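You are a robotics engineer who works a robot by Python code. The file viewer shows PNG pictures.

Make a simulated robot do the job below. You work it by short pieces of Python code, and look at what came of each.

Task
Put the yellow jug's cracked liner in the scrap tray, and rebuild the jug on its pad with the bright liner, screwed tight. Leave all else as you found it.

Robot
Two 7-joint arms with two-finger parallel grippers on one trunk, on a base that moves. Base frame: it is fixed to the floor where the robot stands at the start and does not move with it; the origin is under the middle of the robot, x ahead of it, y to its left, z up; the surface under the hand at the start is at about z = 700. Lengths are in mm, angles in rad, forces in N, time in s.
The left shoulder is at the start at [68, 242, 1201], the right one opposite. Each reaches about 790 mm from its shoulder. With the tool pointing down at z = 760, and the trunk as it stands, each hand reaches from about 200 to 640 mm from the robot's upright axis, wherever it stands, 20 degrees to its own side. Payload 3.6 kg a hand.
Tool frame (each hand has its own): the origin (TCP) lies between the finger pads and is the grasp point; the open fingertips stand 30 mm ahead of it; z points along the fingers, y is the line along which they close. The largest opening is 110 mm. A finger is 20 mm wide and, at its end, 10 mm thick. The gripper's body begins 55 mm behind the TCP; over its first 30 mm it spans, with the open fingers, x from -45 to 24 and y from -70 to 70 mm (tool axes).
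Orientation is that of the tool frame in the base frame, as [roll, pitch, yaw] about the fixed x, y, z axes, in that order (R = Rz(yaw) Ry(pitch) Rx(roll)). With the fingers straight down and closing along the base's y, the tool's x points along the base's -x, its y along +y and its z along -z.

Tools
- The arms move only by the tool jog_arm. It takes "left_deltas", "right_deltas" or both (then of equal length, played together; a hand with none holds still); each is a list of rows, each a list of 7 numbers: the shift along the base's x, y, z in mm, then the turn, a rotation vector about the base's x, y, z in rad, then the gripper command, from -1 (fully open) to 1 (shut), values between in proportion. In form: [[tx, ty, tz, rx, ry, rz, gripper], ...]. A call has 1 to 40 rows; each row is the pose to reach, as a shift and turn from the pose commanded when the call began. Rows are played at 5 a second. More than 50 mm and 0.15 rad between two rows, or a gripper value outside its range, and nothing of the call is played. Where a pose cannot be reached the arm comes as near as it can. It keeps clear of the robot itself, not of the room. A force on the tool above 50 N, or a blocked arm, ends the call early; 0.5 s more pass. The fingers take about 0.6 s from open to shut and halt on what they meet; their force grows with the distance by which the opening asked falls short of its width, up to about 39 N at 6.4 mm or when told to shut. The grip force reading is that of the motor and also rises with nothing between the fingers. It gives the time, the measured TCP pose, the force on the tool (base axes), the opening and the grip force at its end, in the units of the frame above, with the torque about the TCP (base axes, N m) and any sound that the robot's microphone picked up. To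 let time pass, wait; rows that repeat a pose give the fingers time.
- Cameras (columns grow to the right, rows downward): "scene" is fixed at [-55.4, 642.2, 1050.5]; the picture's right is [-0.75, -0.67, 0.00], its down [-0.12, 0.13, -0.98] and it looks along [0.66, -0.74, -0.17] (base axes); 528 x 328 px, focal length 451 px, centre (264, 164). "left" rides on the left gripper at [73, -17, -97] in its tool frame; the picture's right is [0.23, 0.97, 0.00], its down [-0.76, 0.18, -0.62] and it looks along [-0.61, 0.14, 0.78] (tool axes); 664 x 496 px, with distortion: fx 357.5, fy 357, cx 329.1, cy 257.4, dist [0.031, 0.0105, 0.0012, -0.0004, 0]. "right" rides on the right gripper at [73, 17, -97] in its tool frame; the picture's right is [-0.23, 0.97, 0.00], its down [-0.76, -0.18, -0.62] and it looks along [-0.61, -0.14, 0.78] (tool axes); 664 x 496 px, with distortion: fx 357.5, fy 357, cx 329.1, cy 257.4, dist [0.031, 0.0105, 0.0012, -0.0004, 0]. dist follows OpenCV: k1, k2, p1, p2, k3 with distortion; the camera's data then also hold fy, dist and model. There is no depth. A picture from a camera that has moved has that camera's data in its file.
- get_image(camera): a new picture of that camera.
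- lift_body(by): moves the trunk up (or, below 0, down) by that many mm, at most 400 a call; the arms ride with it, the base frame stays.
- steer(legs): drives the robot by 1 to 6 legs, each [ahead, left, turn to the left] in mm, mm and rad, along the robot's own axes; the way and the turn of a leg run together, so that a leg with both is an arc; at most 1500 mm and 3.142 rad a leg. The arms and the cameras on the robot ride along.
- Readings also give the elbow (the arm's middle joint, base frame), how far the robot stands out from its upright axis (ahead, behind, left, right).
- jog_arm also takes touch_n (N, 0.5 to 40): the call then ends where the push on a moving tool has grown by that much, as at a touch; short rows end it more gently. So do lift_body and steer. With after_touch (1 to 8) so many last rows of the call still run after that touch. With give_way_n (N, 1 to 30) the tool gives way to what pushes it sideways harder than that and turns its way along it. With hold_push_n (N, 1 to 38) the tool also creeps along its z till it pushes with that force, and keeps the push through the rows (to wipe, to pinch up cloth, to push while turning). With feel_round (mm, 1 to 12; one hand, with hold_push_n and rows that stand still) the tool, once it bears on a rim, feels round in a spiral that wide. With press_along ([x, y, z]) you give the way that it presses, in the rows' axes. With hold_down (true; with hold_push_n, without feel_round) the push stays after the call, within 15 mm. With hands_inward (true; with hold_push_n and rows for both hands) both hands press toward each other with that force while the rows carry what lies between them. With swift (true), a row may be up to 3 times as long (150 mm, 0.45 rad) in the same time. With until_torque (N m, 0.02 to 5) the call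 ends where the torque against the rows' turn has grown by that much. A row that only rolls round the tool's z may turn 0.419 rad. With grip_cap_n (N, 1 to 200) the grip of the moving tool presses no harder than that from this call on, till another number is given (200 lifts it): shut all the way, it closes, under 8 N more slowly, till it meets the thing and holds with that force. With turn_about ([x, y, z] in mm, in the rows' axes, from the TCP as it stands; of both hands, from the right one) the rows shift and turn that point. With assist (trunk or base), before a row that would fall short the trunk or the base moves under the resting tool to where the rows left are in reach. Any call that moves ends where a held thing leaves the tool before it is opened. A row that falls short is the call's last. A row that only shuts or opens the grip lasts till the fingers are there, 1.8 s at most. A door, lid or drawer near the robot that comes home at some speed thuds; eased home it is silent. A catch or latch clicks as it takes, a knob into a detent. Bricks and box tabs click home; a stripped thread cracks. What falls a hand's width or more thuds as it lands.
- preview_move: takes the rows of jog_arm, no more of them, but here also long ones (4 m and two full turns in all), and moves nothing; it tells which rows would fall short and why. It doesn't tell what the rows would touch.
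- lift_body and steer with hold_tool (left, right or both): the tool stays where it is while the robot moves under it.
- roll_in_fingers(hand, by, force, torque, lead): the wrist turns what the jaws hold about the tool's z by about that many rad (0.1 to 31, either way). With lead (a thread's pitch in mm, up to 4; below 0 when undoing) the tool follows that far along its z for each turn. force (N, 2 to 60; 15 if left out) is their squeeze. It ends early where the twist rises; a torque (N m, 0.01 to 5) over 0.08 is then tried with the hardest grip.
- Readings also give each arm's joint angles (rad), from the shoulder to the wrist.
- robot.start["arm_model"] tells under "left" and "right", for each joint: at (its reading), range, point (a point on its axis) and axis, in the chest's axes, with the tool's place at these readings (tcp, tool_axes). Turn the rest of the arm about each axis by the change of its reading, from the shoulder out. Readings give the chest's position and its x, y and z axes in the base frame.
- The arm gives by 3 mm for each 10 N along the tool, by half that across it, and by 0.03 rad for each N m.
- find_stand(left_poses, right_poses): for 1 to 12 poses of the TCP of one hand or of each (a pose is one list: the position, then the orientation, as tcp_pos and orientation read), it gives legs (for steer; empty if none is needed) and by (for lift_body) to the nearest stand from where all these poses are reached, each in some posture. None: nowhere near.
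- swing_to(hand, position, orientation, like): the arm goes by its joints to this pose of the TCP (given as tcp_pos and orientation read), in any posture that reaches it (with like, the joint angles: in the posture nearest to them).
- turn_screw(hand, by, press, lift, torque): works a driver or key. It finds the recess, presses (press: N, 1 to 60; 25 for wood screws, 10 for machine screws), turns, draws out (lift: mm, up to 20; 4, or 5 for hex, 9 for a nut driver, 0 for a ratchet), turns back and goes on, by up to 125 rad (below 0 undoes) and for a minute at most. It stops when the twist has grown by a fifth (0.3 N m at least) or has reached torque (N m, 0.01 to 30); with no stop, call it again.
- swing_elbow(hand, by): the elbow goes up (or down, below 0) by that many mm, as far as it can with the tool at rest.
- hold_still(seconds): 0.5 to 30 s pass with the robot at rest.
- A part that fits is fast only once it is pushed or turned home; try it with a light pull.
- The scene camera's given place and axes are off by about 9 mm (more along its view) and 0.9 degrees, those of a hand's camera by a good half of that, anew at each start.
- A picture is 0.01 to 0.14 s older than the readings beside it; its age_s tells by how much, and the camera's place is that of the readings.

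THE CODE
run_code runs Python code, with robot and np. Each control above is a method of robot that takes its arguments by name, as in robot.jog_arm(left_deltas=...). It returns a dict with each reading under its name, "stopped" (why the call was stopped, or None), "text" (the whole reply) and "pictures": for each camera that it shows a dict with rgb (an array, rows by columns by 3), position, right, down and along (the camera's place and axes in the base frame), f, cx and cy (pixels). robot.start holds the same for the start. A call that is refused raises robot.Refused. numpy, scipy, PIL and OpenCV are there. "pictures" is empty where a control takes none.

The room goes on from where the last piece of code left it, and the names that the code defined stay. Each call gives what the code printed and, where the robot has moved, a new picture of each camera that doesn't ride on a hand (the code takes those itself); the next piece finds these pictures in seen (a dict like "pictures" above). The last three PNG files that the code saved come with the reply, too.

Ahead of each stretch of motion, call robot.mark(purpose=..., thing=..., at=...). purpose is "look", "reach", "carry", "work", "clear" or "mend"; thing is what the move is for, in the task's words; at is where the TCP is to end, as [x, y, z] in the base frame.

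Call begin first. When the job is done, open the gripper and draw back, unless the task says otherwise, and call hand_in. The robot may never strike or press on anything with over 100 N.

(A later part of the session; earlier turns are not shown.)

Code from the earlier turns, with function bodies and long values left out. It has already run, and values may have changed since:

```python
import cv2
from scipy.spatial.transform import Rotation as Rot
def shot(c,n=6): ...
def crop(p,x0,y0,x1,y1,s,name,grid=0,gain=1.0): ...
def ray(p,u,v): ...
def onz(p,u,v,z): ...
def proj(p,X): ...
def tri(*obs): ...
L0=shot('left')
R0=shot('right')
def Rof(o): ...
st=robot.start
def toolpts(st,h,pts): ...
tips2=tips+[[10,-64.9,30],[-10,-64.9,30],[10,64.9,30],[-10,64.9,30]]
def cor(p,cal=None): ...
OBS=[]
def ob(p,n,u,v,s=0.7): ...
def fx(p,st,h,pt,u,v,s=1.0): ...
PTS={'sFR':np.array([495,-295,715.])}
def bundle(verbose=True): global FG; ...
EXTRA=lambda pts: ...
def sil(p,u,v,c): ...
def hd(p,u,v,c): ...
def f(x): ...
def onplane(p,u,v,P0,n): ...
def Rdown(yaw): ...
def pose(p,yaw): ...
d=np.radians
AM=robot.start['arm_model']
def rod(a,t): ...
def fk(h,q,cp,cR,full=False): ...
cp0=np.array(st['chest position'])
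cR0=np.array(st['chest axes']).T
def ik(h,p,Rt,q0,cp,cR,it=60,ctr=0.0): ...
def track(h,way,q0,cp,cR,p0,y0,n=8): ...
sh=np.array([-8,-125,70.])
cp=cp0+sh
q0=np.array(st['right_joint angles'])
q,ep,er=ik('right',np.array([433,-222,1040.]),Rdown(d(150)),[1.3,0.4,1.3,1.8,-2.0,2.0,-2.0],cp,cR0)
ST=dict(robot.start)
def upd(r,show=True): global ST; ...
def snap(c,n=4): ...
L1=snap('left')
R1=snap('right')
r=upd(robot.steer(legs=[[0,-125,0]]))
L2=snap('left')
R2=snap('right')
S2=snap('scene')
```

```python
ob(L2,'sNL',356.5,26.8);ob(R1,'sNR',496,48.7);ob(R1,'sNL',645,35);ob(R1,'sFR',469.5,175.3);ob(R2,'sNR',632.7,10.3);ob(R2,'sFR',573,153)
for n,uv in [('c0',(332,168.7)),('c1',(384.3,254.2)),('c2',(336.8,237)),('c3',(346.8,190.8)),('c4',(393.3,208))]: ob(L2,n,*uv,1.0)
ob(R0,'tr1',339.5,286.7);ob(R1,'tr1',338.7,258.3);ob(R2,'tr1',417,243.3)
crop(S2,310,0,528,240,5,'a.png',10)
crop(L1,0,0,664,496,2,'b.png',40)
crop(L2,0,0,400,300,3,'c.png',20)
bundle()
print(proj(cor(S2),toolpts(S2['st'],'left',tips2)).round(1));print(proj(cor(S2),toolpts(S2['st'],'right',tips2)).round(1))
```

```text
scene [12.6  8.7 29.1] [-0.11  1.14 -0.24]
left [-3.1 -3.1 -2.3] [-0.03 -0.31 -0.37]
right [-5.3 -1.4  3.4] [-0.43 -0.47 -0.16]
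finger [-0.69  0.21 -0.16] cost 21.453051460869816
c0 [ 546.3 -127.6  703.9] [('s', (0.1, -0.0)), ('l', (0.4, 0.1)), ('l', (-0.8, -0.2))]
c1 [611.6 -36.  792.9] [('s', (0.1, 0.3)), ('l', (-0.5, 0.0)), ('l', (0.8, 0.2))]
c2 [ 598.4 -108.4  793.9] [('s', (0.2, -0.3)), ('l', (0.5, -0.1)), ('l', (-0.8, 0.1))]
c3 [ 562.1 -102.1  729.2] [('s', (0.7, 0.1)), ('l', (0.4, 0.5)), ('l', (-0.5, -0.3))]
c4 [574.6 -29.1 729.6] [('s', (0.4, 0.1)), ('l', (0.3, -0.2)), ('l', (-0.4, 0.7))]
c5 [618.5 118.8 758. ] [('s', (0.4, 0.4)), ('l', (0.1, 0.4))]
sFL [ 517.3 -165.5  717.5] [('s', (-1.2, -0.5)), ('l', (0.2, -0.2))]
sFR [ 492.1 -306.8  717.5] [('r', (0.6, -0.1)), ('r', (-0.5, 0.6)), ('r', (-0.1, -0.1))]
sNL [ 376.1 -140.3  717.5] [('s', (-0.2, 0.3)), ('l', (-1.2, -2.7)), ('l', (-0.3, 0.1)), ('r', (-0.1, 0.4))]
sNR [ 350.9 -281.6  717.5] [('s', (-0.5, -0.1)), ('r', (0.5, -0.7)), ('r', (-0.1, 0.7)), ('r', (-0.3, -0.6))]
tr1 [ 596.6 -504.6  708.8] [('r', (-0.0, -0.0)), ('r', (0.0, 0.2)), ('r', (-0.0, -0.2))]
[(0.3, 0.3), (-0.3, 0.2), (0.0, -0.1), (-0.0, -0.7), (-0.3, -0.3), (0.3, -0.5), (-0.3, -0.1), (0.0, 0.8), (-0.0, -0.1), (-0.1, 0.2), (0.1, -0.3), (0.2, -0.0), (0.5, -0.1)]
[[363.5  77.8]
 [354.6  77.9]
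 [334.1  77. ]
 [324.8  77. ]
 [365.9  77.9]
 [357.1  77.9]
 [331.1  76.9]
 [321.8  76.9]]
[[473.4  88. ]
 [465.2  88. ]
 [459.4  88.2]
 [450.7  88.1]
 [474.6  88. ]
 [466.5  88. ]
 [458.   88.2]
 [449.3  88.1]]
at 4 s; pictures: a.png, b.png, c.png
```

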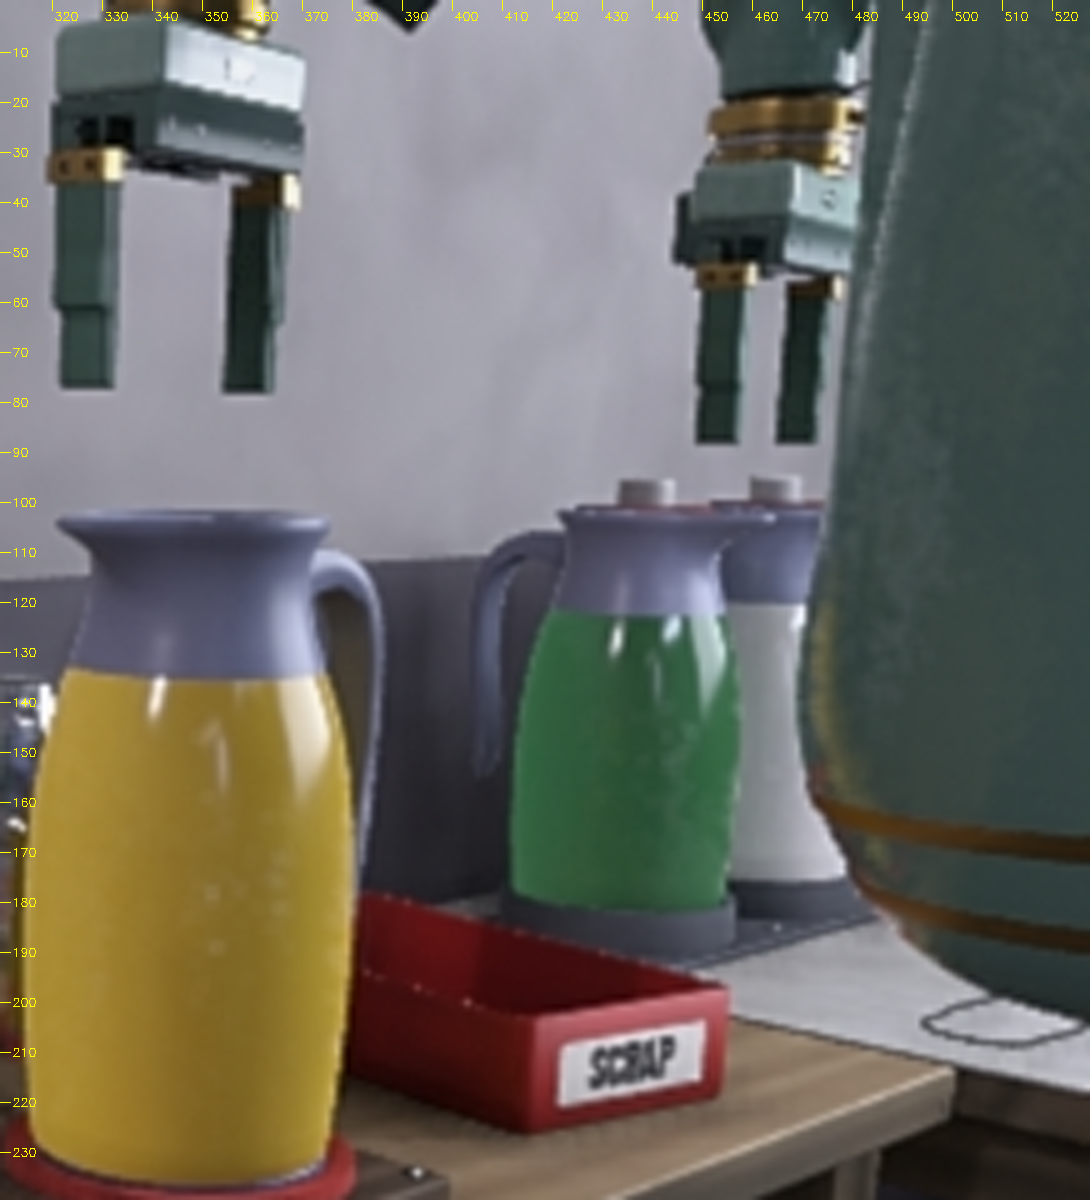

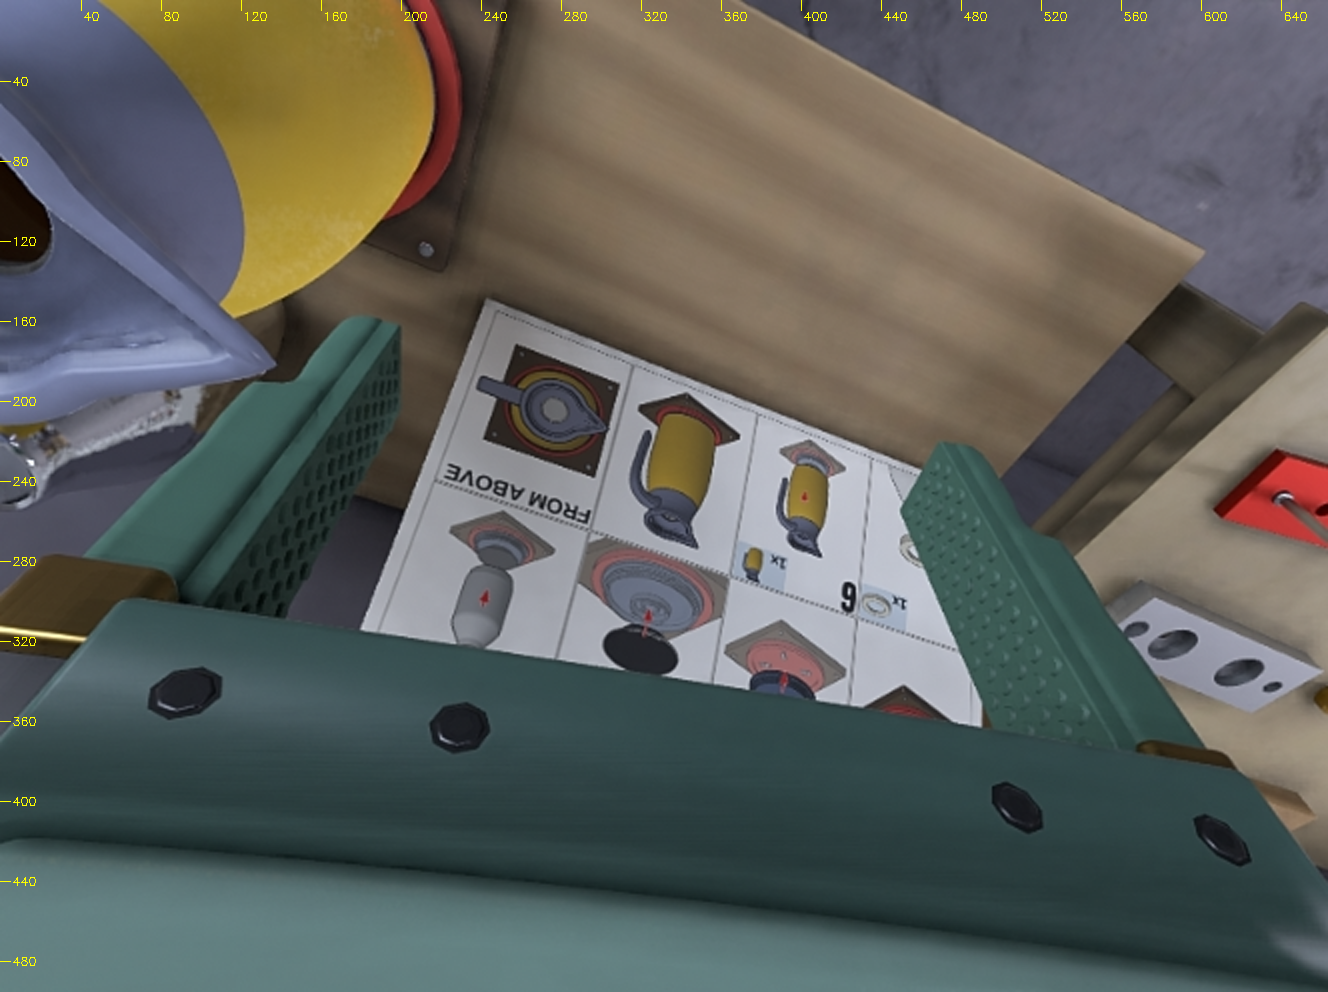

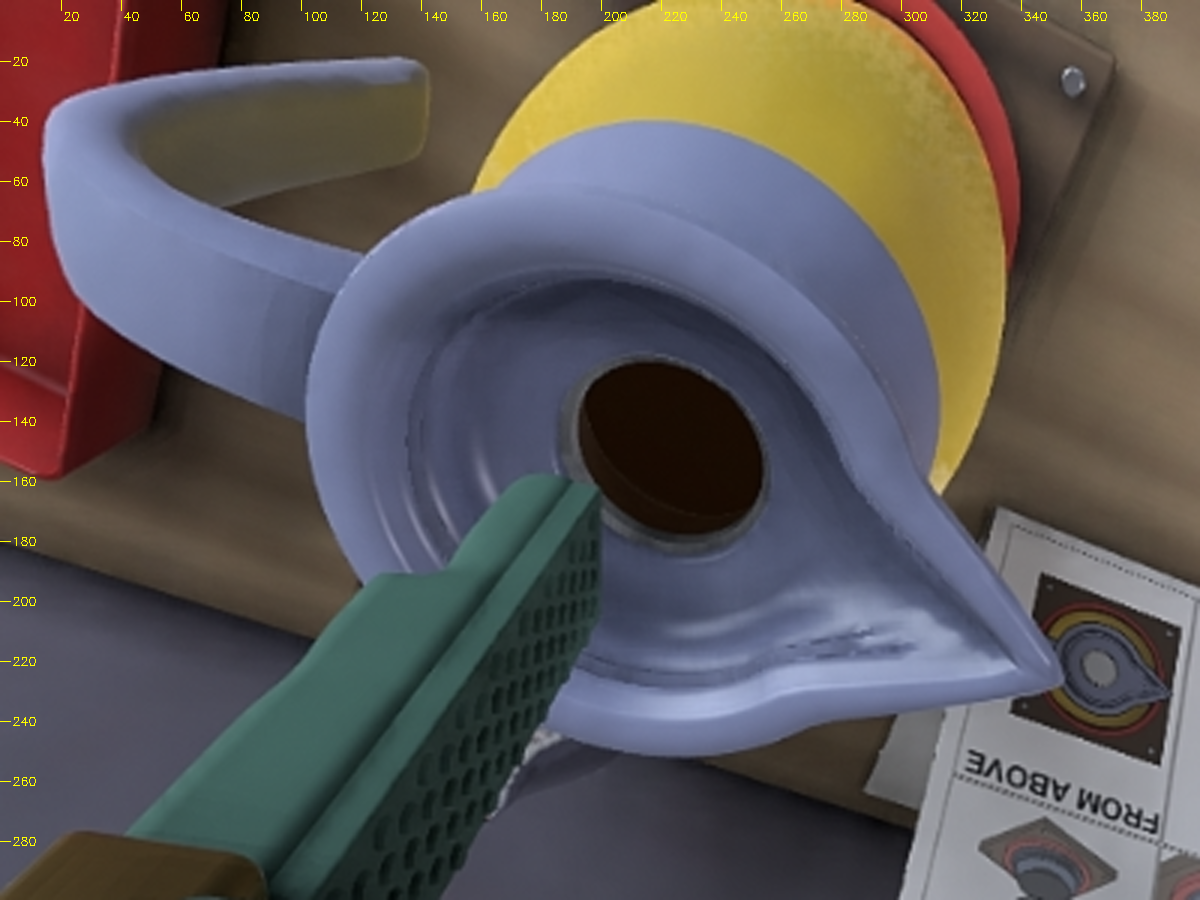

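```python
ob(L1,'sFL',212.8,124.3);ob(L1,'c0',242.7,148.7,1.0)
ob(L1,'spout',137,182.3,1.5);ob(L2,'spout',353.8,226.5,1.5);ob(S2,'spout',321,104.3,1)
s2=S2['st']
fx(S2,s2,'left',[10,54.9,30],332.5,77.1,.7);fx(S2,s2,'left',[-10,64.9,30],321.7,77,.7);fx(S2,s2,'left',[-10,-54.9,30],354.2,78,.7);fx(S2,s2,'left',[10,-64.9,30],364.2,78,.7)
fx(S2,s2,'right',[10,54.9,30],457.5,88.3,.7);fx(S2,s2,'right',[-10,64.9,30],448.7,88.2,.7);fx(S2,s2,'right',[-10,-54.9,30],464.7,88.2,.7);fx(S2,s2,'right',[10,-64.9,30],472.8,88.2,.7)
OBS[:]=[o for o in OBS if not(o[0] is L0 and o[1]=='sNL')]
bundle()
pc=np.mean([PTS[k] for k in ('sNL','sFL','sFR','sNR')],0);print('pad',pc)
def circ(P2):
    P2=np.array(P2)[:,:2];A=np.c_[2*P2,np.ones(len(P2))];b=(P2**2).sum(1);x=np.linalg.lstsq(A,b,rcond=None)[0]
    r=np.sqrt(x[2]+x[0]**2+x[1]**2);return x[:2].round(1),round(r,1),round(float(np.std(np.linalg.norm(P2-x[:2],axis=1))),2)
Lc=cor(L2)
rim=[(156,63.7),(135,73.5),(120,85),(108,103),(102,128),(103,150),(110,175),(119,194),(184,243),(200,248.5),(220,251.5),(240,250.5),(185,61),(210,65),(240,79),(265,99)]
for z in (990,995,998): print('rim',z,circ([onz(Lc,u,v,z) for u,v in rim]))
yb=[(166,62),(180,50),(200,42),(220,39.7),(240,43),(260,52),(280,68),(298,91),(309,116),(313,140)]
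for z in (930,935,940): print('yb',z,circ([onz(Lc,u,v,z) for u,v in yb]))
hole=[(192.7,142),(197,128),(213,120),(230,122.5),(246,135),(253.5,153),(250,168),(235,177.5),(218,175),(201,162)]
for z in (935,945,955): print('hole',z,circ([onz(Lc,u,v,z) for u,v in hole]))
Sc=cor(S2)
for v,(a,b) in {101.7:(345,350),104:(321,375.3),110:(327,372.5),114:(328.3,371.3),118:(327.7,371),125:(325.8,372.3),133:(323,374.5)}.items(): print(v,sil(Sc,a,v,pc),sil(Sc,b,v,pc))
sp=PTS['spout']-pc;print('spout ang',np.degrees(np.arctan2(sp[1],sp[0])),np.hypot(*sp[:2]))
X,e=tri((Lc,142,24),(cor(R2),612,128));print('handle end',X,e,np.linalg.norm(X[:2]-pc[:2]))
X,e=tri((Lc,135,19),(cor(R2),620,112));print('handle end',X,e,np.linalg.norm(X[:2]-pc[:2]))
a=np.arctan2(sp[1],sp[0])+np.pi;hdir=np.array([np.cos(a),np.sin(a),0]);nrm=np.array([-hdir[1],hdir[0],0])
for uv in [(379.5,112),(384,118),(386.2,126),(385.8,140),(384,160),(382,175),(380.3,185)]:
    X=onplane(Sc,*uv,pc-nrm*12,nrm);print(uv,round((X-pc)@hdir,1),X[2].round())
```

```text
scene [10.5 10.6 27.9] [ 0.02  1.32 -0.16]
left [-2.8 -2.8 -2.4] [ 0.05 -0.38 -0.34]
right [-5.3 -1.3  3.4] [-0.39 -0.46 -0.21]
finger [-0.77  0.24 -0.15] cost 23.54267526543547
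c0 [ 545.8 -127.9  704. ] [('s', (0.1, 0.0)), ('l', (0.5, 0.1)), ('l', (-0.6, -0.1)), ('l', (-0.3, -0.1))]
c1 [611.2 -36.5 793.1] [('s', (0.1, 0.4)), ('l', (-0.5, 0.1)), ('l', (0.9, 0.2))]
c2 [ 597.8 -108.9  794.2] [('s', (0.1, -0.2)), ('l', (0.4, -0.1)), ('l', (-0.7, 0.1))]
c3 [ 561.5 -102.6  729.4] [('s', (0.8, 0.2)), ('l', (0.4, 0.5)), ('l', (-0.4, -0.2))]
c4 [574.2 -29.6 729.7] [('s', (0.5, 0.2)), ('l', (0.3, -0.1)), ('l', (-0.3, 0.8))]
c5 [618.5 118.3 758. ] [('s', (0.5, 0.5)), ('l', (0.1, 0.5))]
sFL [ 516.6 -165.5  717.6] [('s', (-1.3, -0.4)), ('l', (0.6, -0.2)), ('l', (-0.8, -0.4))]
sFR [ 491.6 -306.8  717.6] [('r', (0.6, -0.1)), ('r', (-0.5, 0.6)), ('r', (-0.0, 0.0))]
sNL [ 375.4 -140.5  717.6] [('s', (-0.1, 0.1)), ('l', (-0.2, -0.2)), ('r', (-0.0, 0.2))]
sNR [ 350.4 -281.8  717.6] [('s', (-0.7, -0.2)), ('r', (0.3, -0.8)), ('r', (-0.2, 0.7)), ('r', (-0.3, -0.5))]
spout [ 448.4 -135.7  997.7] [('l', (-0.5, -0.1)), ('l', (0.5, 0.1)), ('s', (-0.5, 0.3))]
tr1 [ 596.4 -504.5  708.7] [('r', (-0.0, -0.1)), ('r', (0.0, 0.2)), ('r', (0.0, -0.1))]
[(0.3, 0.6), (-0.3, 0.1), (-0.2, -0.1), (0.0, -0.9), (-0.2, -0.2), (0.2, -0.7), (-0.2, 0.2), (0.1, 0.7), (-0.3, -0.1), (-0.2, 0.1), (-0.2, -0.2), (-0.2, -0.0), (-0.3, -0.0), (0.7, -0.1), (-0.1, -0.0), (0.2, -0.0), (0.8, -0.0), (0.4, -0.0), (-0.2, 0.0), (-0.3, -0.1), (0.3, -0.0)]
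pad [ 433.52187102 -223.67116479  717.6081733 ]
rim 990 (array([ 437.9, -224.4]), np.float64(55.7), 0.53)
rim 995 (array([ 435.1, -223.1]), np.float64(54.2), 0.51)
rim 998 (array([ 433.5, -222.4]), np.float64(53.3), 0.5)
yb 930 (array([ 435.8, -223.4]), np.float64(54.9), 0.43)
yb 935 (array([ 433.7, -222.4]), np.float64(53.8), 0.42)
yb 940 (array([ 431.7, -221.5]), np.float64(52.7), 0.41)
hole 935 (array([ 447.2, -228.1]), np.float64(20.8), 0.43)
hole 945 (array([ 442.6, -226. ]), np.float64(19.9), 0.41)
hole 955 (array([ 437.9, -223.9]), np.float64(19.1), 0.39)
101.7 (-10.0, 1001.7) (0.3, 1001.8)
104 (-59.7, 996.3) (51.9, 997.9)
110 (-46.8, 983.9) (46.8, 985.5)
114 (-43.8, 975.5) (44.8, 977.1)
118 (-44.8, 967.1) (44.6, 968.9)
125 (-48.4, 952.2) (47.9, 954.4)
133 (-53.8, 935.1) (53.1, 937.9)
spout ang 80.41614636025439 89.18985097191315
handle end [ 415.2571385  -329.32239081  809.52076108] [6.469489710652467, 6.46948971065259] 107.21838468313345
handle end [ 405.84974024 -330.06101999  814.37879399] [0.06894532330773513, 0.06894532330768713] 109.92974170558587
(379.5, 112) 88.0 978.0
(384, 118) 105.8 964.0
(386.2, 126) 115.7 946.0
(385.8, 140) 117.1 914.0
(384, 160) 114.3 868.0
(382, 175) 109.6 834.0
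(380.3, 185) 105.1 811.0
at 4 s; pictures: none, as the robot has not moved
```

```python
def cur(h): return np.array(ST[h+'_tcp_pos'],float),Rof(ST[h+'_orientation'])
def yawof(R): return np.arctan2(R[1,0],R[0,0])
def gw(w): return float(np.clip(1-2*w/110,-1,1))
GR={'left':-1.0,'right':-1.0}
def mkrows(h,way,vmax=40,wmax=0.14,level=False,smooth=0,ease=True,base=None):
    """way: list of (pos, dyaw from start, grip or None); returns rows relative to the present pose"""
    p0,R0_=cur(h)
    if base is not None: p0=np.array(base,float)
    K=[np.r_[p0,0,GR[h]]]
    for p,a,g in way: K.append(np.r_[K[-1][:3] if p is None else np.array(p,float),a,K[-1][4] if g is None else g])
    K=np.array(K);D=np.diff(K,axis=0)
    T=np.r_[0,np.cumsum(np.maximum.reduce([np.linalg.norm(D[:,:3],axis=1)/vmax,np.abs(D[:,3])/wmax,np.full(len(D),1e-3)]))]
    def at(t): return np.array([np.interp(t,T,K[:,j]) for j in range(5)]).T
    Lg=T[-1]
    if ease:
        n=max(2,int(np.ceil(Lg+1.5)));v=np.minimum(1,np.minimum(np.arange(1,n+1),np.arange(n,0,-1))*0.4+0.02)
        while v.sum()<Lg: n+=1;v=np.minimum(1,np.minimum(np.arange(1,n+1),np.arange(n,0,-1))*0.4+0.02)
        ts=np.cumsum(v)/v.sum()*Lg
    else:
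        n=max(1,int(np.ceil(Lg-1e-6)));ts=np.arange(1,n+1)/n*Lg
    X=[]
    for t in ts:
        w=min(smooth,t,Lg-t)
        X.append(at(np.linspace(t-w,t+w,9)).mean(0))
    tilt=Rot.from_matrix(Rdown(yawof(R0_))@R0_.T).as_rotvec() if level else np.zeros(3)
    rows=[]
    for i,x in enumerate(X):
        if level:
            rv=(Rot.from_rotvec([0,0,x[3]])*Rot.from_rotvec(tilt*(i+1)/len(X))).as_rotvec()
            if abs(x[3])>np.pi:
                nn=np.linalg.norm(rv);rv=rv/nn*(nn-2*np.pi)
        else: rv=np.array([0,0,x[3]])
        rows.append([float(v) for v in np.r_[x[:3]-p0,rv,np.clip(x[4],-1,1)]])
    return rows
def jog(h,rows,show=True,**kw):
    r=upd(robot.jog_arm(**{h+'_deltas':rows},**kw),show);GR[h]=rows[-1][6];return r
def prev(h,rows): print(len(rows),'rows;',robot.preview_move(**{h+'_deltas':rows})['text'])
JA=np.array([433.5,-222.8])
prev('left',mkrows('left',[([*JA,1050],d(-279.6),None),([*JA,985],d(-279.6),None)],wmax=0.3))
prev('left',mkrows('left',[([*JA,1050],d(-260),None),([*JA,985],d(-260),None)],wmax=0.3))
```

```text
20 rows; every row is in reach
19 rows; every row is in reach
at 4 s; pictures: scene
```

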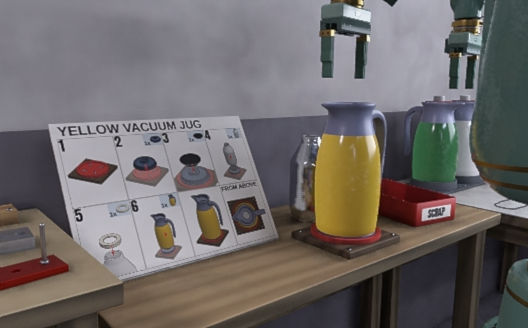

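```python
robot.mark(purpose='reach',thing='yellow jug',at=[433.5,-222.8,985])
def jogtry(h,way,wfast=0.3,mk={},**kw):
    try: return jog(h,mkrows(h,way,wmax=wfast,**mk),**kw)
    except robot.Refused as e:
        print('refused',e); return jog(h,mkrows(h,way,wmax=0.14,**mk),**kw)
r=jogtry('left',[([427,-205,1066],d(-140),None)])
L3=snap('left');S3=snap('scene')
assert r['stopped'] is None
r=jogtry('left',[([*JA,1046],d(-139.6),None)],mk=dict(level=True))
L4=snap('left');S4=snap('scene')
crop(L3,0,0,664,496,2,'a.png',40);crop(L4,0,0,664,496,2,'b.png',40)
```

```text
refused row 2 steps farther than a row can; nothing moved
t 7.7 stopped: None
  left [428.1, -205.3, 1066.1] [3.139, -0.001, 0.699] F [-0.8, 0.6, 0.8] T [0.0, 0.01, 0.02] w 109.8 0.0 q [1.517, -0.04, -1.456, 1.401, 2.1, -2.044, -0.33]
  right [318.0, -568.3, 1060.2] [-3.141, -0.002, 3.141] F [1.3, 0.8, 0.3] T [-0.03, -0.02, -0.01] w 109.8 0.1 q [0.003, 2.054, -0.337, 2.15, -1.653, 1.147, -3.011]
  * left joints allow a turn about the tool's z of [2.967, -4.014]
refused row 2 steps farther than a row can; nothing moved
t 11.8 stopped: None
  left [434.6, -222.5, 1047.4] [-3.14, 0.002, -1.737] F [-0.2, -0.1, -0.2] T [0.01, 0.01, 0.02] w 109.8 0.1 q [1.229, -0.176, -1.138, 1.295, 1.939, -2.44, -2.658]
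  right [318.1, -568.4, 1060.1] [-3.141, -0.002, 3.141] F [-0.1, -0.1, 0.1] T [-0.01, 0.0, 0.0] w 109.8 0.1 q [0.0, 2.053, -0.335, 2.149, -1.655, 1.147, -3.009]
  * left joints allow a turn about the tool's z of [0.524, -6.283]
at 12 s; pictures: scene, a.png, b.png
```

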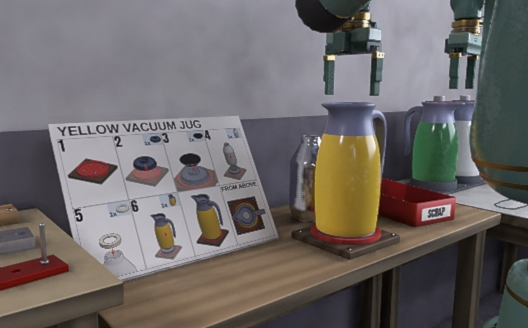

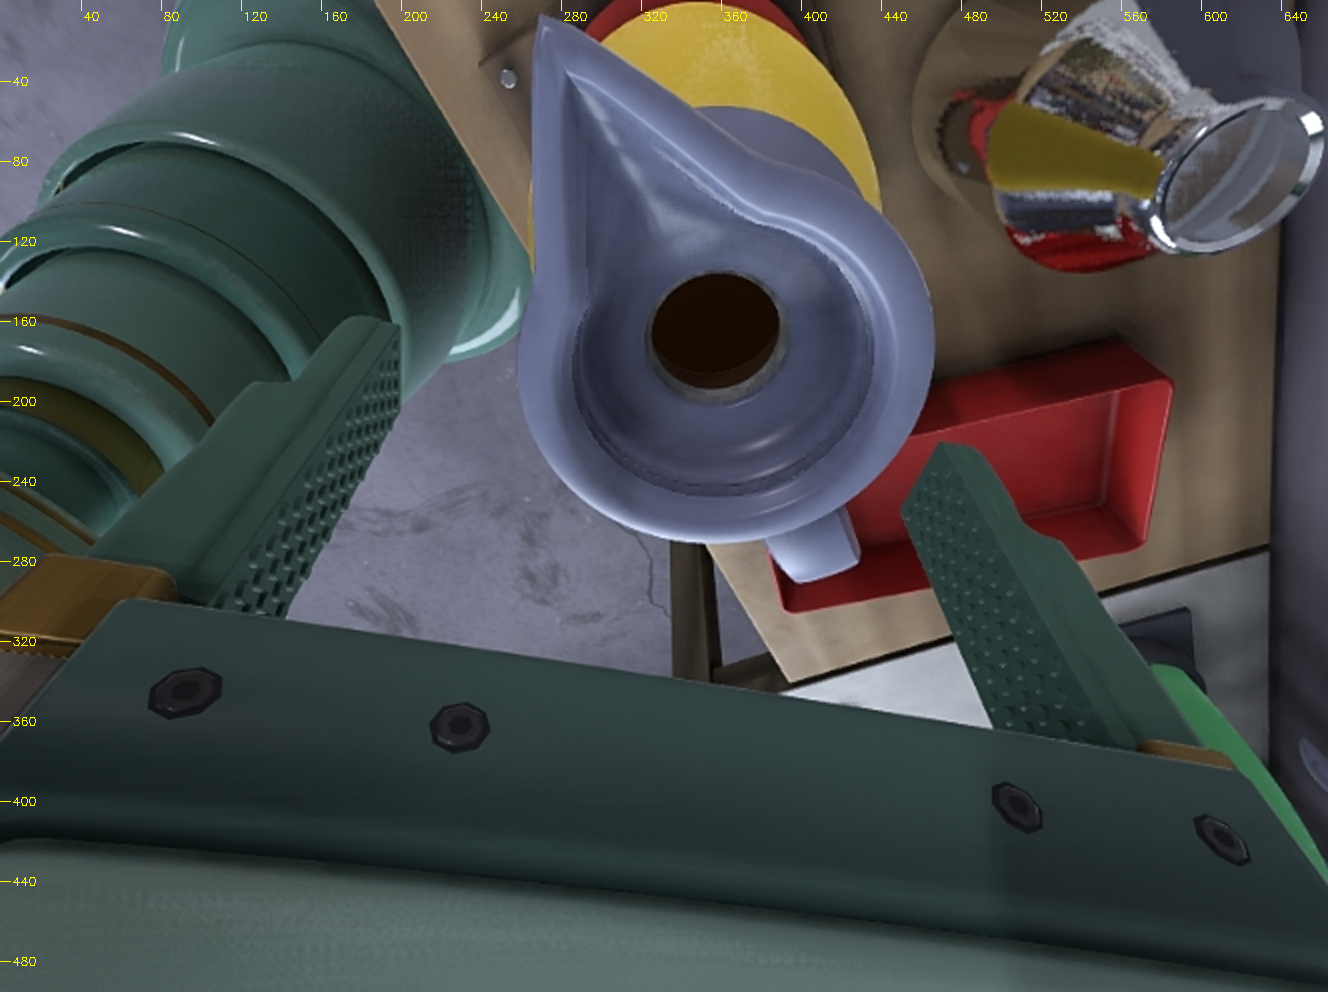

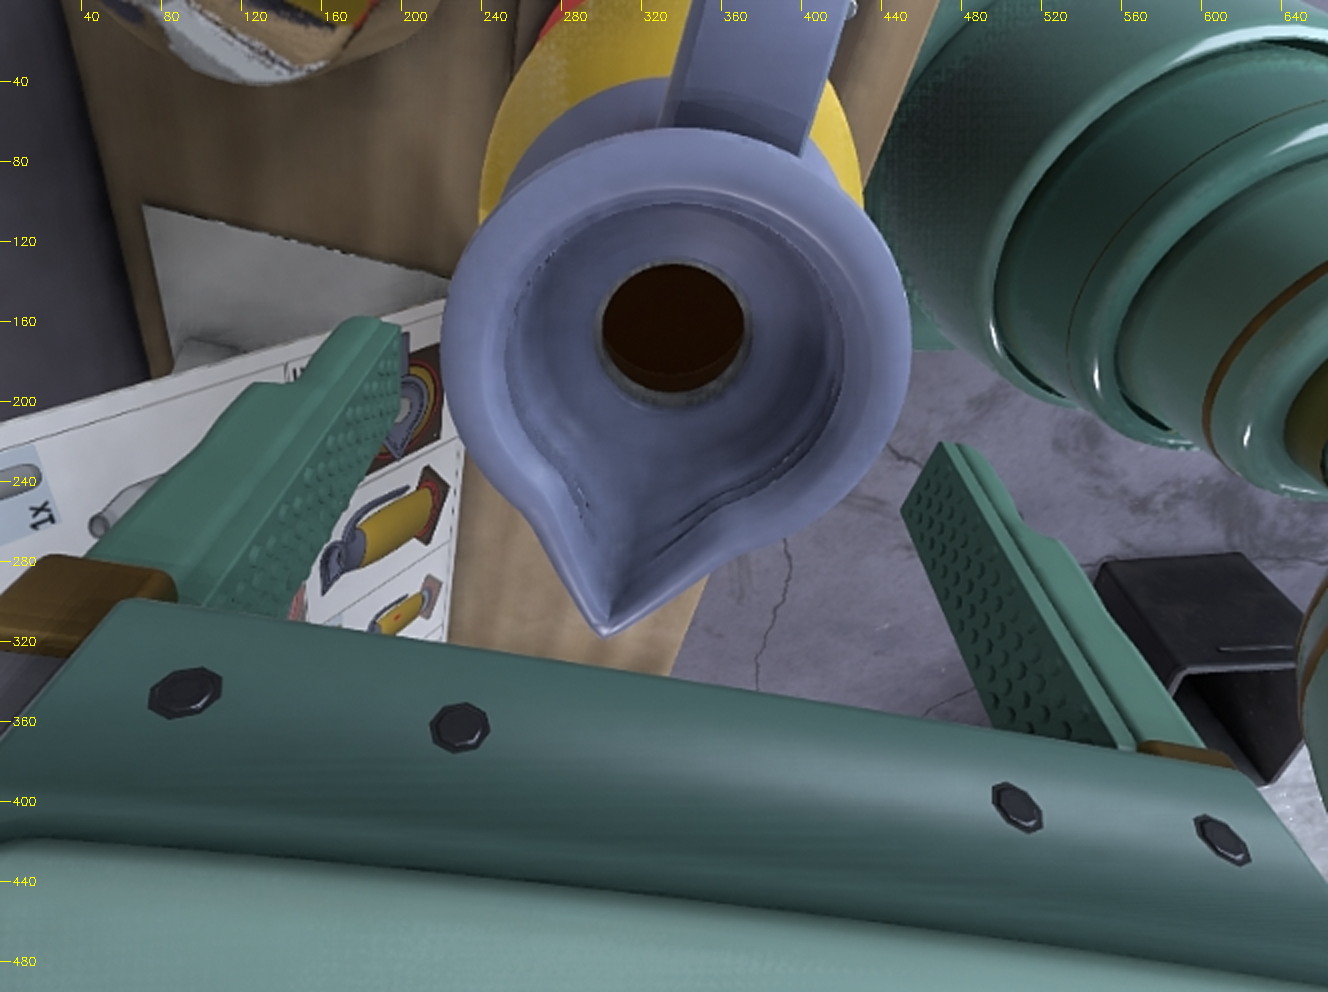

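```python
from scipy.ndimage import map_coordinates,gaussian_filter
def darkedge(p,seed,thr=45):
    g=p['rgb'][...,2].astype(np.float32)
    m=(g<28).astype(np.uint8);n,lab=cv2.connectedComponents(m);mm=(lab==lab[seed[1],seed[0]]).astype(np.uint8)
    c=max(cv2.findContours(cv2.resize(mm*255,None,fx=4,fy=4,interpolation=cv2.INTER_LINEAR).__gt__(127).astype(np.uint8),cv2.RETR_EXTERNAL,cv2.CHAIN_APPROX_NONE)[0],key=len)[:,0]
    return (c[::12]+0.5)/4-0.5
H={}
for n,p,s in (('L2',L2,(225,150)),('L3',L3,(358,162)),('L4',L4,(337,162))):
    H[n]=(p,darkedge(p,s))
H['L2']=(L2,np.array([q for q in H['L2'][1] if not(q[0]<203 and q[1]>155)]))
ob(L3,'sNL',253.5,38.7);ob(L3,'spout',270,6.7,1.5);ob(L4,'spout',302,319,1.5);ob(L3,'tr1',552,204,2.5)
OBS[:]=[o for o in OBS if not(o[0] is L3 and o[1]=='tr1')]
bundle()
for z in (955,960,965):
    print(z,[circ([onz(cor(p),u,v,z) for u,v in e]) for p,e in H.values()])
def radial_edge(p,c,r,z,angs,span=3.0,ch=None):
    pc_=cor(p);im=gaussian_filter(p['rgb'].astype(float),(0.6,0.6,0));out=[]
    for a in angs:
        rr=np.arange(r-span,r+span+.01,0.1);X=np.c_[c[0]+rr*np.cos(a),c[1]+rr*np.sin(a),np.full(len(rr),z)]
        uv=proj(pc_,X)
        if uv.min()<1 or uv[:,0].max()>im.shape[1]-2 or uv[:,1].max()>im.shape[0]-2: continue
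        v=np.stack([map_coordinates(im[...,k],[uv[:,1],uv[:,0]],order=1) for k in range(3)],1)
        g=gaussian_filter(np.linalg.norm(np.gradient(v,axis=0),axis=1),2);i=g.argmax()
        if 2<i<len(rr)-3: out.append(np.r_[X[i],uv[i],g[i]])
    return np.array(out)
angs=d(80.4)+d(np.arange(50,311,6.))
for n,p in (('L2',L2),('L3',L3),('L4',L4)):
    for z in (995,997,999):
        e=radial_edge(p,JA,53.2,z,angs,2.5);e=e[e[:,5]>np.percentile(e[:,5],30)]
        c,r_,s_=circ(e);k=np.abs(np.linalg.norm(e[:,:2]-c,axis=1)-r_)<1.5*s_
        print(n,z,circ(e[k]),k.sum())
# bright liner mouth
mo=[(573,104),(578,87),(592,67),(612,53),(636,47),(656,54),(662,68),(655,95),(637,115),(612,125),(588,126),(576,118)]
for z in (912,916,920): print('liner',z,circ([onz(cor(L3),u,v,z) for u,v in mo]))
crop(L3,440,0,664,160,5,'a.png',20)
```

```text
scene [11.1 11.3 26.1] [ 0.06  1.24 -0.12]
left [-4.  -2.8 -2.3] [ 0.07  0.03 -0.26]
right [-5.9 -1.   3.3] [-0.29 -0.23 -0.18]
finger [-0.77  0.26 -0.14] cost 26.04867000144255
c0 [ 544.8 -125.4  704.5] [('s', (0.0, 0.0)), ('l', (0.6, 0.1)), ('l', (-0.6, -0.1)), ('l', (-0.5, -0.1))]
c1 [610.1 -34.6 793.5] [('s', (0.2, 0.4)), ('l', (-0.4, 0.1)), ('l', (0.7, 0.1))]
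c2 [ 596.7 -106.8  794.6] [('s', (0.2, -0.2)), ('l', (0.4, -0.0)), ('l', (-0.7, -0.0))]
c3 [ 560.5 -100.3  729.9] [('s', (0.8, 0.1)), ('l', (0.4, 0.5)), ('l', (-0.5, -0.3))]
c4 [573.1 -27.4 730.3] [('s', (0.5, 0.1)), ('l', (0.4, -0.1)), ('l', (-0.5, 0.7))]
c5 [617.5 120.3 758.5] [('s', (0.5, 0.5)), ('l', (0.1, 0.5))]
sFL [ 516.2 -163.2  717.7] [('s', (-1.5, -0.3)), ('l', (0.6, -0.1)), ('l', (-1.2, -0.3))]
sFR [ 491.4 -305.   717.6] [('r', (1.0, -0.1)), ('r', (-0.4, 0.7)), ('r', (-0.3, 0.2))]
sNL [ 374.6 -138.5  717.7] [('s', (-0.2, 0.2)), ('l', (-0.0, -0.3)), ('r', (0.0, 0.0)), ('l', (0.4, 0.1))]
sNR [ 349.8 -280.2  717.7] [('s', (-0.7, -0.3)), ('r', (0.8, -1.1)), ('r', (0.0, 0.6)), ('r', (-0.7, -0.3))]
spout [ 448.2 -135.   998. ] [('l', (-0.8, 0.2)), ('l', (1.1, 0.4)), ('s', (-0.6, 0.2)), ('l', (0.1, -0.1)), ('l', (0.8, -0.7))]
tr1 [ 595.6 -502.7  709. ] [('r', (0.1, -0.0)), ('r', (-0.1, 0.2)), ('r', (-0.0, -0.1))]
[(0.1, 0.5), (-0.7, 0.2), (-0.3, -0.2), (-0.2, -1.0), (-0.2, -0.2), (0.1, -0.6), (-0.4, 0.3), (-0.1, 0.7), (-0.2, -0.1), (-0.2, 0.1), (-0.2, -0.2), (-0.2, -0.0), (-0.3, -0.1), (0.6, -0.1), (-0.1, 0.0), (0.2, 0.0), (0.7, 0.0), (0.3, -0.1), (-0.2, 0.0), (-0.3, -0.1), (0.3, -0.0)]
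955 [(array([ 438.2, -223.4]), np.float64(19.0), 0.31), (array([ 430.4, -225.6]), np.float64(19.2), 0.35), (array([ 433.7, -215.7]), np.float64(19.3), 0.31)]
960 [(array([ 435.9, -222.3]), np.float64(18.6), 0.3), (array([ 431.4, -223.5]), np.float64(18.7), 0.34), (array([ 433.9, -217.9]), np.float64(18.8), 0.3)]
965 [(array([ 433.6, -221.3]), np.float64(18.2), 0.29), (array([ 432.4, -221.4]), np.float64(18.2), 0.33), (array([ 434.2, -220.2]), np.float64(18.3), 0.3)]
L2 995 (array([ 434.9, -222.3]), np.float64(53.8), 0.12) 19
L2 997 (array([ 434.1, -221.8]), np.float64(53.4), 0.15) 24
L2 999 (array([ 432.9, -221.2]), np.float64(52.9), 0.23) 25
L3 995 (array([ 432.6, -223.7]), np.float64(53.5), 0.22) 19
L3 997 (array([ 432. , -222.2]), np.float64(53.7), 0.09) 25
L3 999 (array([ 432.6, -221.1]), np.float64(53.2), 0.11) 24
L4 995 (array([ 434.1, -219.9]), np.float64(54.1), 0.16) 23
L4 997 (array([ 434.3, -220.7]), np.float64(53.5), 0.15) 26
L4 999 (array([ 434.4, -221.7]), np.float64(52.8), 0.16) 26
liner 912 (array([ 583.5, -301. ]), np.float64(24.5), 1.02)
liner 916 (array([ 581.7, -298.4]), np.float64(24.1), 1.01)
liner 920 (array([ 580. , -295.8]), np.float64(23.7), 0.99)
at 12 s; pictures: a.png
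```

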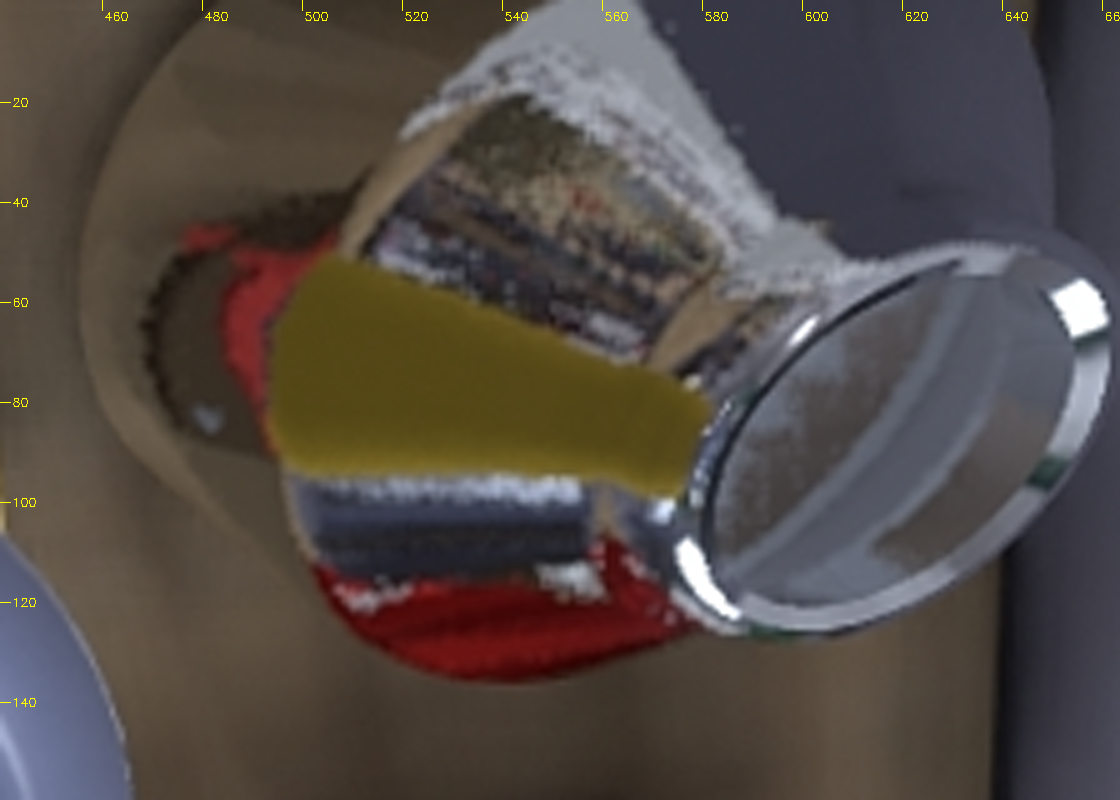

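```python
p,R_=cur('left')
rows=[[-0.6,1.3,z,0,0,0,-1] for z in (-8,-20,-32,-44,-54,-62)]
r=jog('left',rows,touch_n=5)
print(r['text'][:300])
if r['stopped'] is None:
    r=jog('left',[[0,0,0,0,0,0,1]]*3)
    print(r['text'])
L5=snap('left');S5=snap('scene')
crop(L5,0,0,664,496,2,'a.png',40);crop(S5,290,20,420,260,5,'b.png',10)
```

```text
t 14.7 stopped: None
  left [433.0, -221.4, 984.3] [3.141, 0.004, -1.733] F [-0.1, 0.5, -0.2] T [0.0, 0.02, 0.03] w 109.8 0.0 q [1.082, -0.178, -1.138, 1.251, 1.691, -2.309, -2.82]
  right [318.0, -568.4, 1060.1] [-3.141, -0.002, 3.141] F [0.6, -0.1, 0.8] T [-0.02, -0.03, 0.01] w 109.8 0.1 q [0.0, 2.053, -0.335, 2.149, -1.655, 1.147, -3.009]
  * left joints allow a turn about the tool's z of [0.175, -5.934]
time_s: 14.7
left_tcp_pos: [433.0, -221.4, 984.3]
left_orientation: [3.141, 0.004, -1.733]
left_ft_force: [-0.1, 0.5, -0.2]
left_ft_torque: [0.0, 0.02, 0.03]
left_width: 109.8
left_finger_force: 0.0
left_joint angles: [1.082, -0.178, -1.138, 1.251, 1.691, -2.309, -2.82]
left_elbow: [312.4, 36.7, 112
t 15.7 stopped: None
  left [433.3, -221.5, 984.5] [3.139, 0.001, -1.742] F [-0.4, 0.0, 1.4] T [0.07, 0.03, -0.01] w 105.2 38.7 q [1.082, -0.18, -1.136, 1.25, 1.691, -2.307, -2.833]
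  right [317.9, -568.4, 1060.1] [-3.141, -0.002, 3.141] F [-0.2, 0.0, -0.2] T [0.02, -0.02, 0.05] w 109.8 0.2 q [0.0, 2.053, -0.335, 2.149, -1.655, 1.147, -3.009]
  * left joints allow a turn about the tool's z of [0.175, -5.934]
time_s: 15.7
left_tcp_pos: [433.3, -221.5, 984.5]
left_orientation: [3.139, 0.001, -1.742]
left_ft_force: [-0.4, 0.0, 1.4]
left_mean force: [-0.33, -0.09, 0.82]
left_ft_torque: [0.07, 0.03, -0.01]
left_width: 105.2
left_finger_force: 38.7
left_joint angles: [1.082, -0.18, -1.136, 1.25, 1.691, -2.307, -2.833]
left_elbow: [309.0, 33.1, 1121.2]
right_tcp_pos: [317.9, -568.4, 1060.1]
right_orientation: [-3.141, -0.002, 3.141]
right_ft_force: [-0.2, 0.0, -0.2]
right_mean force: [-0.21, 0.15, -0.1]
right_ft_torque: [0.02, -0.02, 0.05]
right_width: 109.8
right_finger_force: 0.2
right_joint angles: [0.0, 2.053, -0.335, 2.149, -1.655, 1.147, -3.009]
right_elbow: [85.0, -647.4, 1407.6]
left joints allow a turn about the tool's z of: [0.175, -5.934]
trunk travel left (down, up): [-387.0, 376.0]
robot x, y, heading: [2.7, -126.7, -0.002]
stands out: [501.0, 270.0, 304.0, 597.0]
chest position: [29.4, -123.8, 1274.8]
chest axes: [[0.9967, -0.0014, -0.0806], [0.0015, 1.0, 0.0002], [0.0806, -0.0003, 0.9967]]
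at 16 s; pictures: scene, a.png, b.png
```

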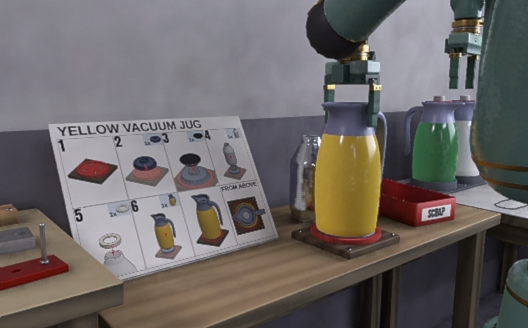

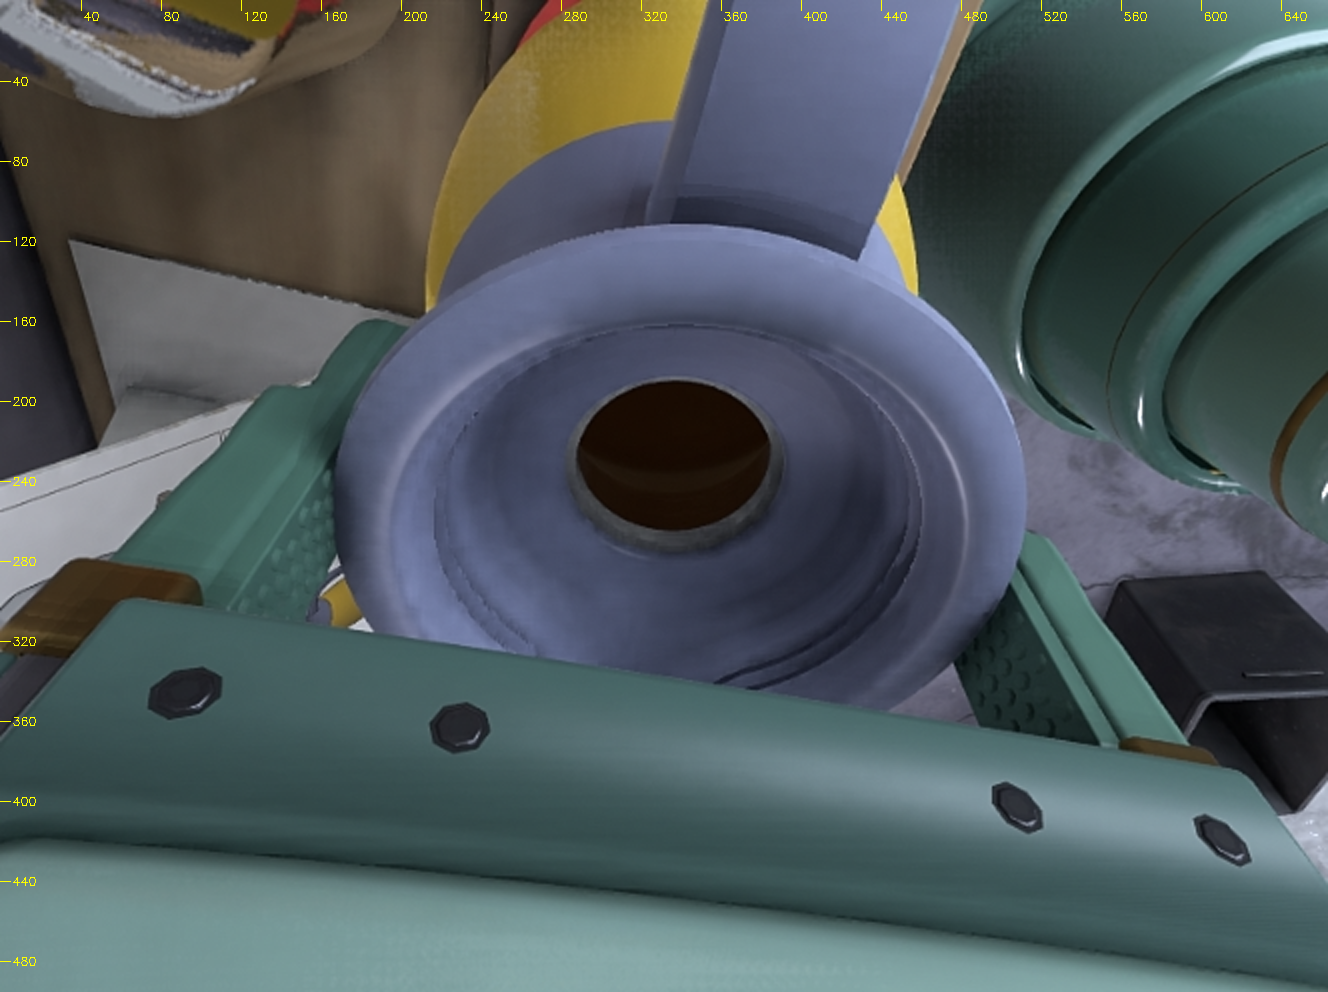

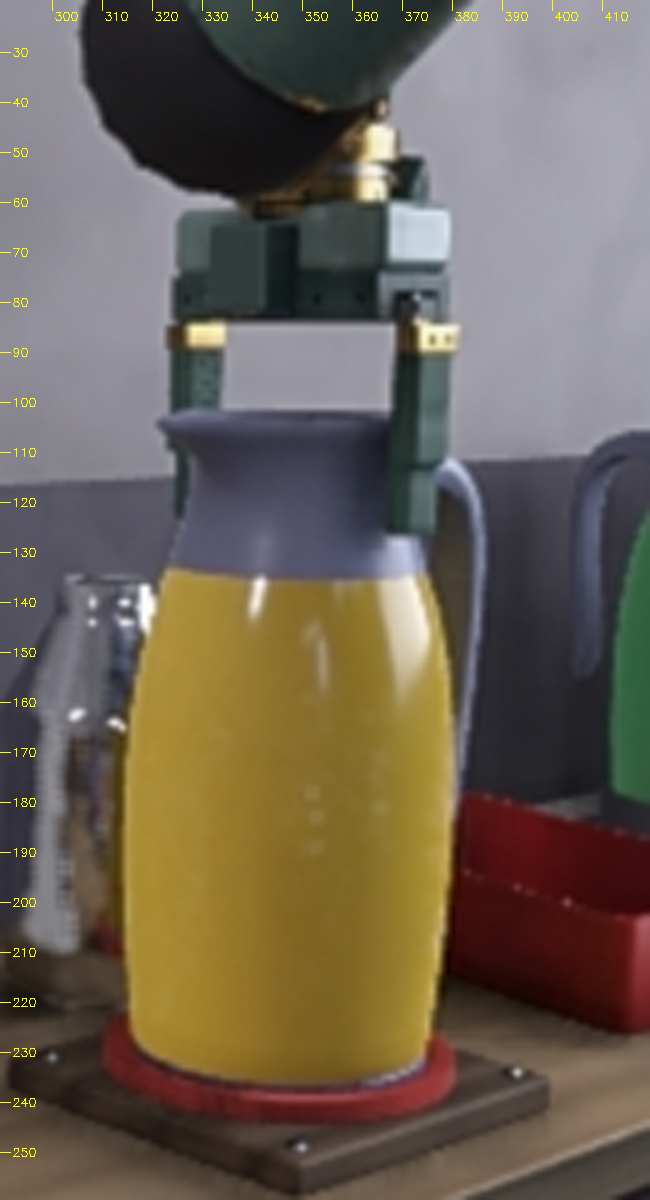

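```python
TIGHT=dict(ST)
robot.mark(purpose='work',thing='yellow jug',at=[433.3,-221.4,985])
rows=[[0,0,0,0,0,a,1] for a in (0.03,0.08,0.15,0.25,0.38,0.52,0.66,0.78,0.85)]
r=jog('left',rows,until_torque=2.5)
print(r['text'][:420])
L6=snap('left');S6=snap('scene')
crop(L6,0,0,664,496,2,'a.png',40);crop(S6,280,80,420,260,6,'b.png',10)
```

```text
t 18.2 stopped: None
  left [433.2, -221.4, 984.7] [3.138, 0.001, -0.923] F [0.1, 0.2, 0.4] T [-0.05, -0.01, -1.29] w 105.2 38.7 q [1.112, -0.166, -1.175, 1.251, 1.716, -2.267, -2.018]
  right [318.1, -568.5, 1060.0] [-3.141, -0.002, 3.141] F [0.1, -0.2, 0.2] T [0.03, 0.03, -0.05] w 109.8 0.1 q [0.002, 2.054, -0.335, 2.149, -1.655, 1.147, -3.009]
  * left joints allow a turn about the tool's z of [1.047, -5.061]
time_s: 18.2
left_tcp_pos: [433.2, -221.4, 984.7]
left_orientation: [3.138, 0.001, -0.923]
left_ft_force: [0.1, 0.2, 0.4]
left_ft_torque: [-0.05, -0.01, -1.29]
left_width: 105.2
left_finger_force: 38.7
left_joint angles: [1.112, -0.166, -1.175, 1.251, 1.716, -2.267, -2.018]
left_elbow: [314.3, 38.9, 1123.8]
right_tcp_pos: [318.1, -568.5, 1060.0]
right_orientation: [-3.141, -0.002, 3.141]
right_ft_force: [0.1, -0.2, 0
at 18 s; pictures: scene, a.png, b.png
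```

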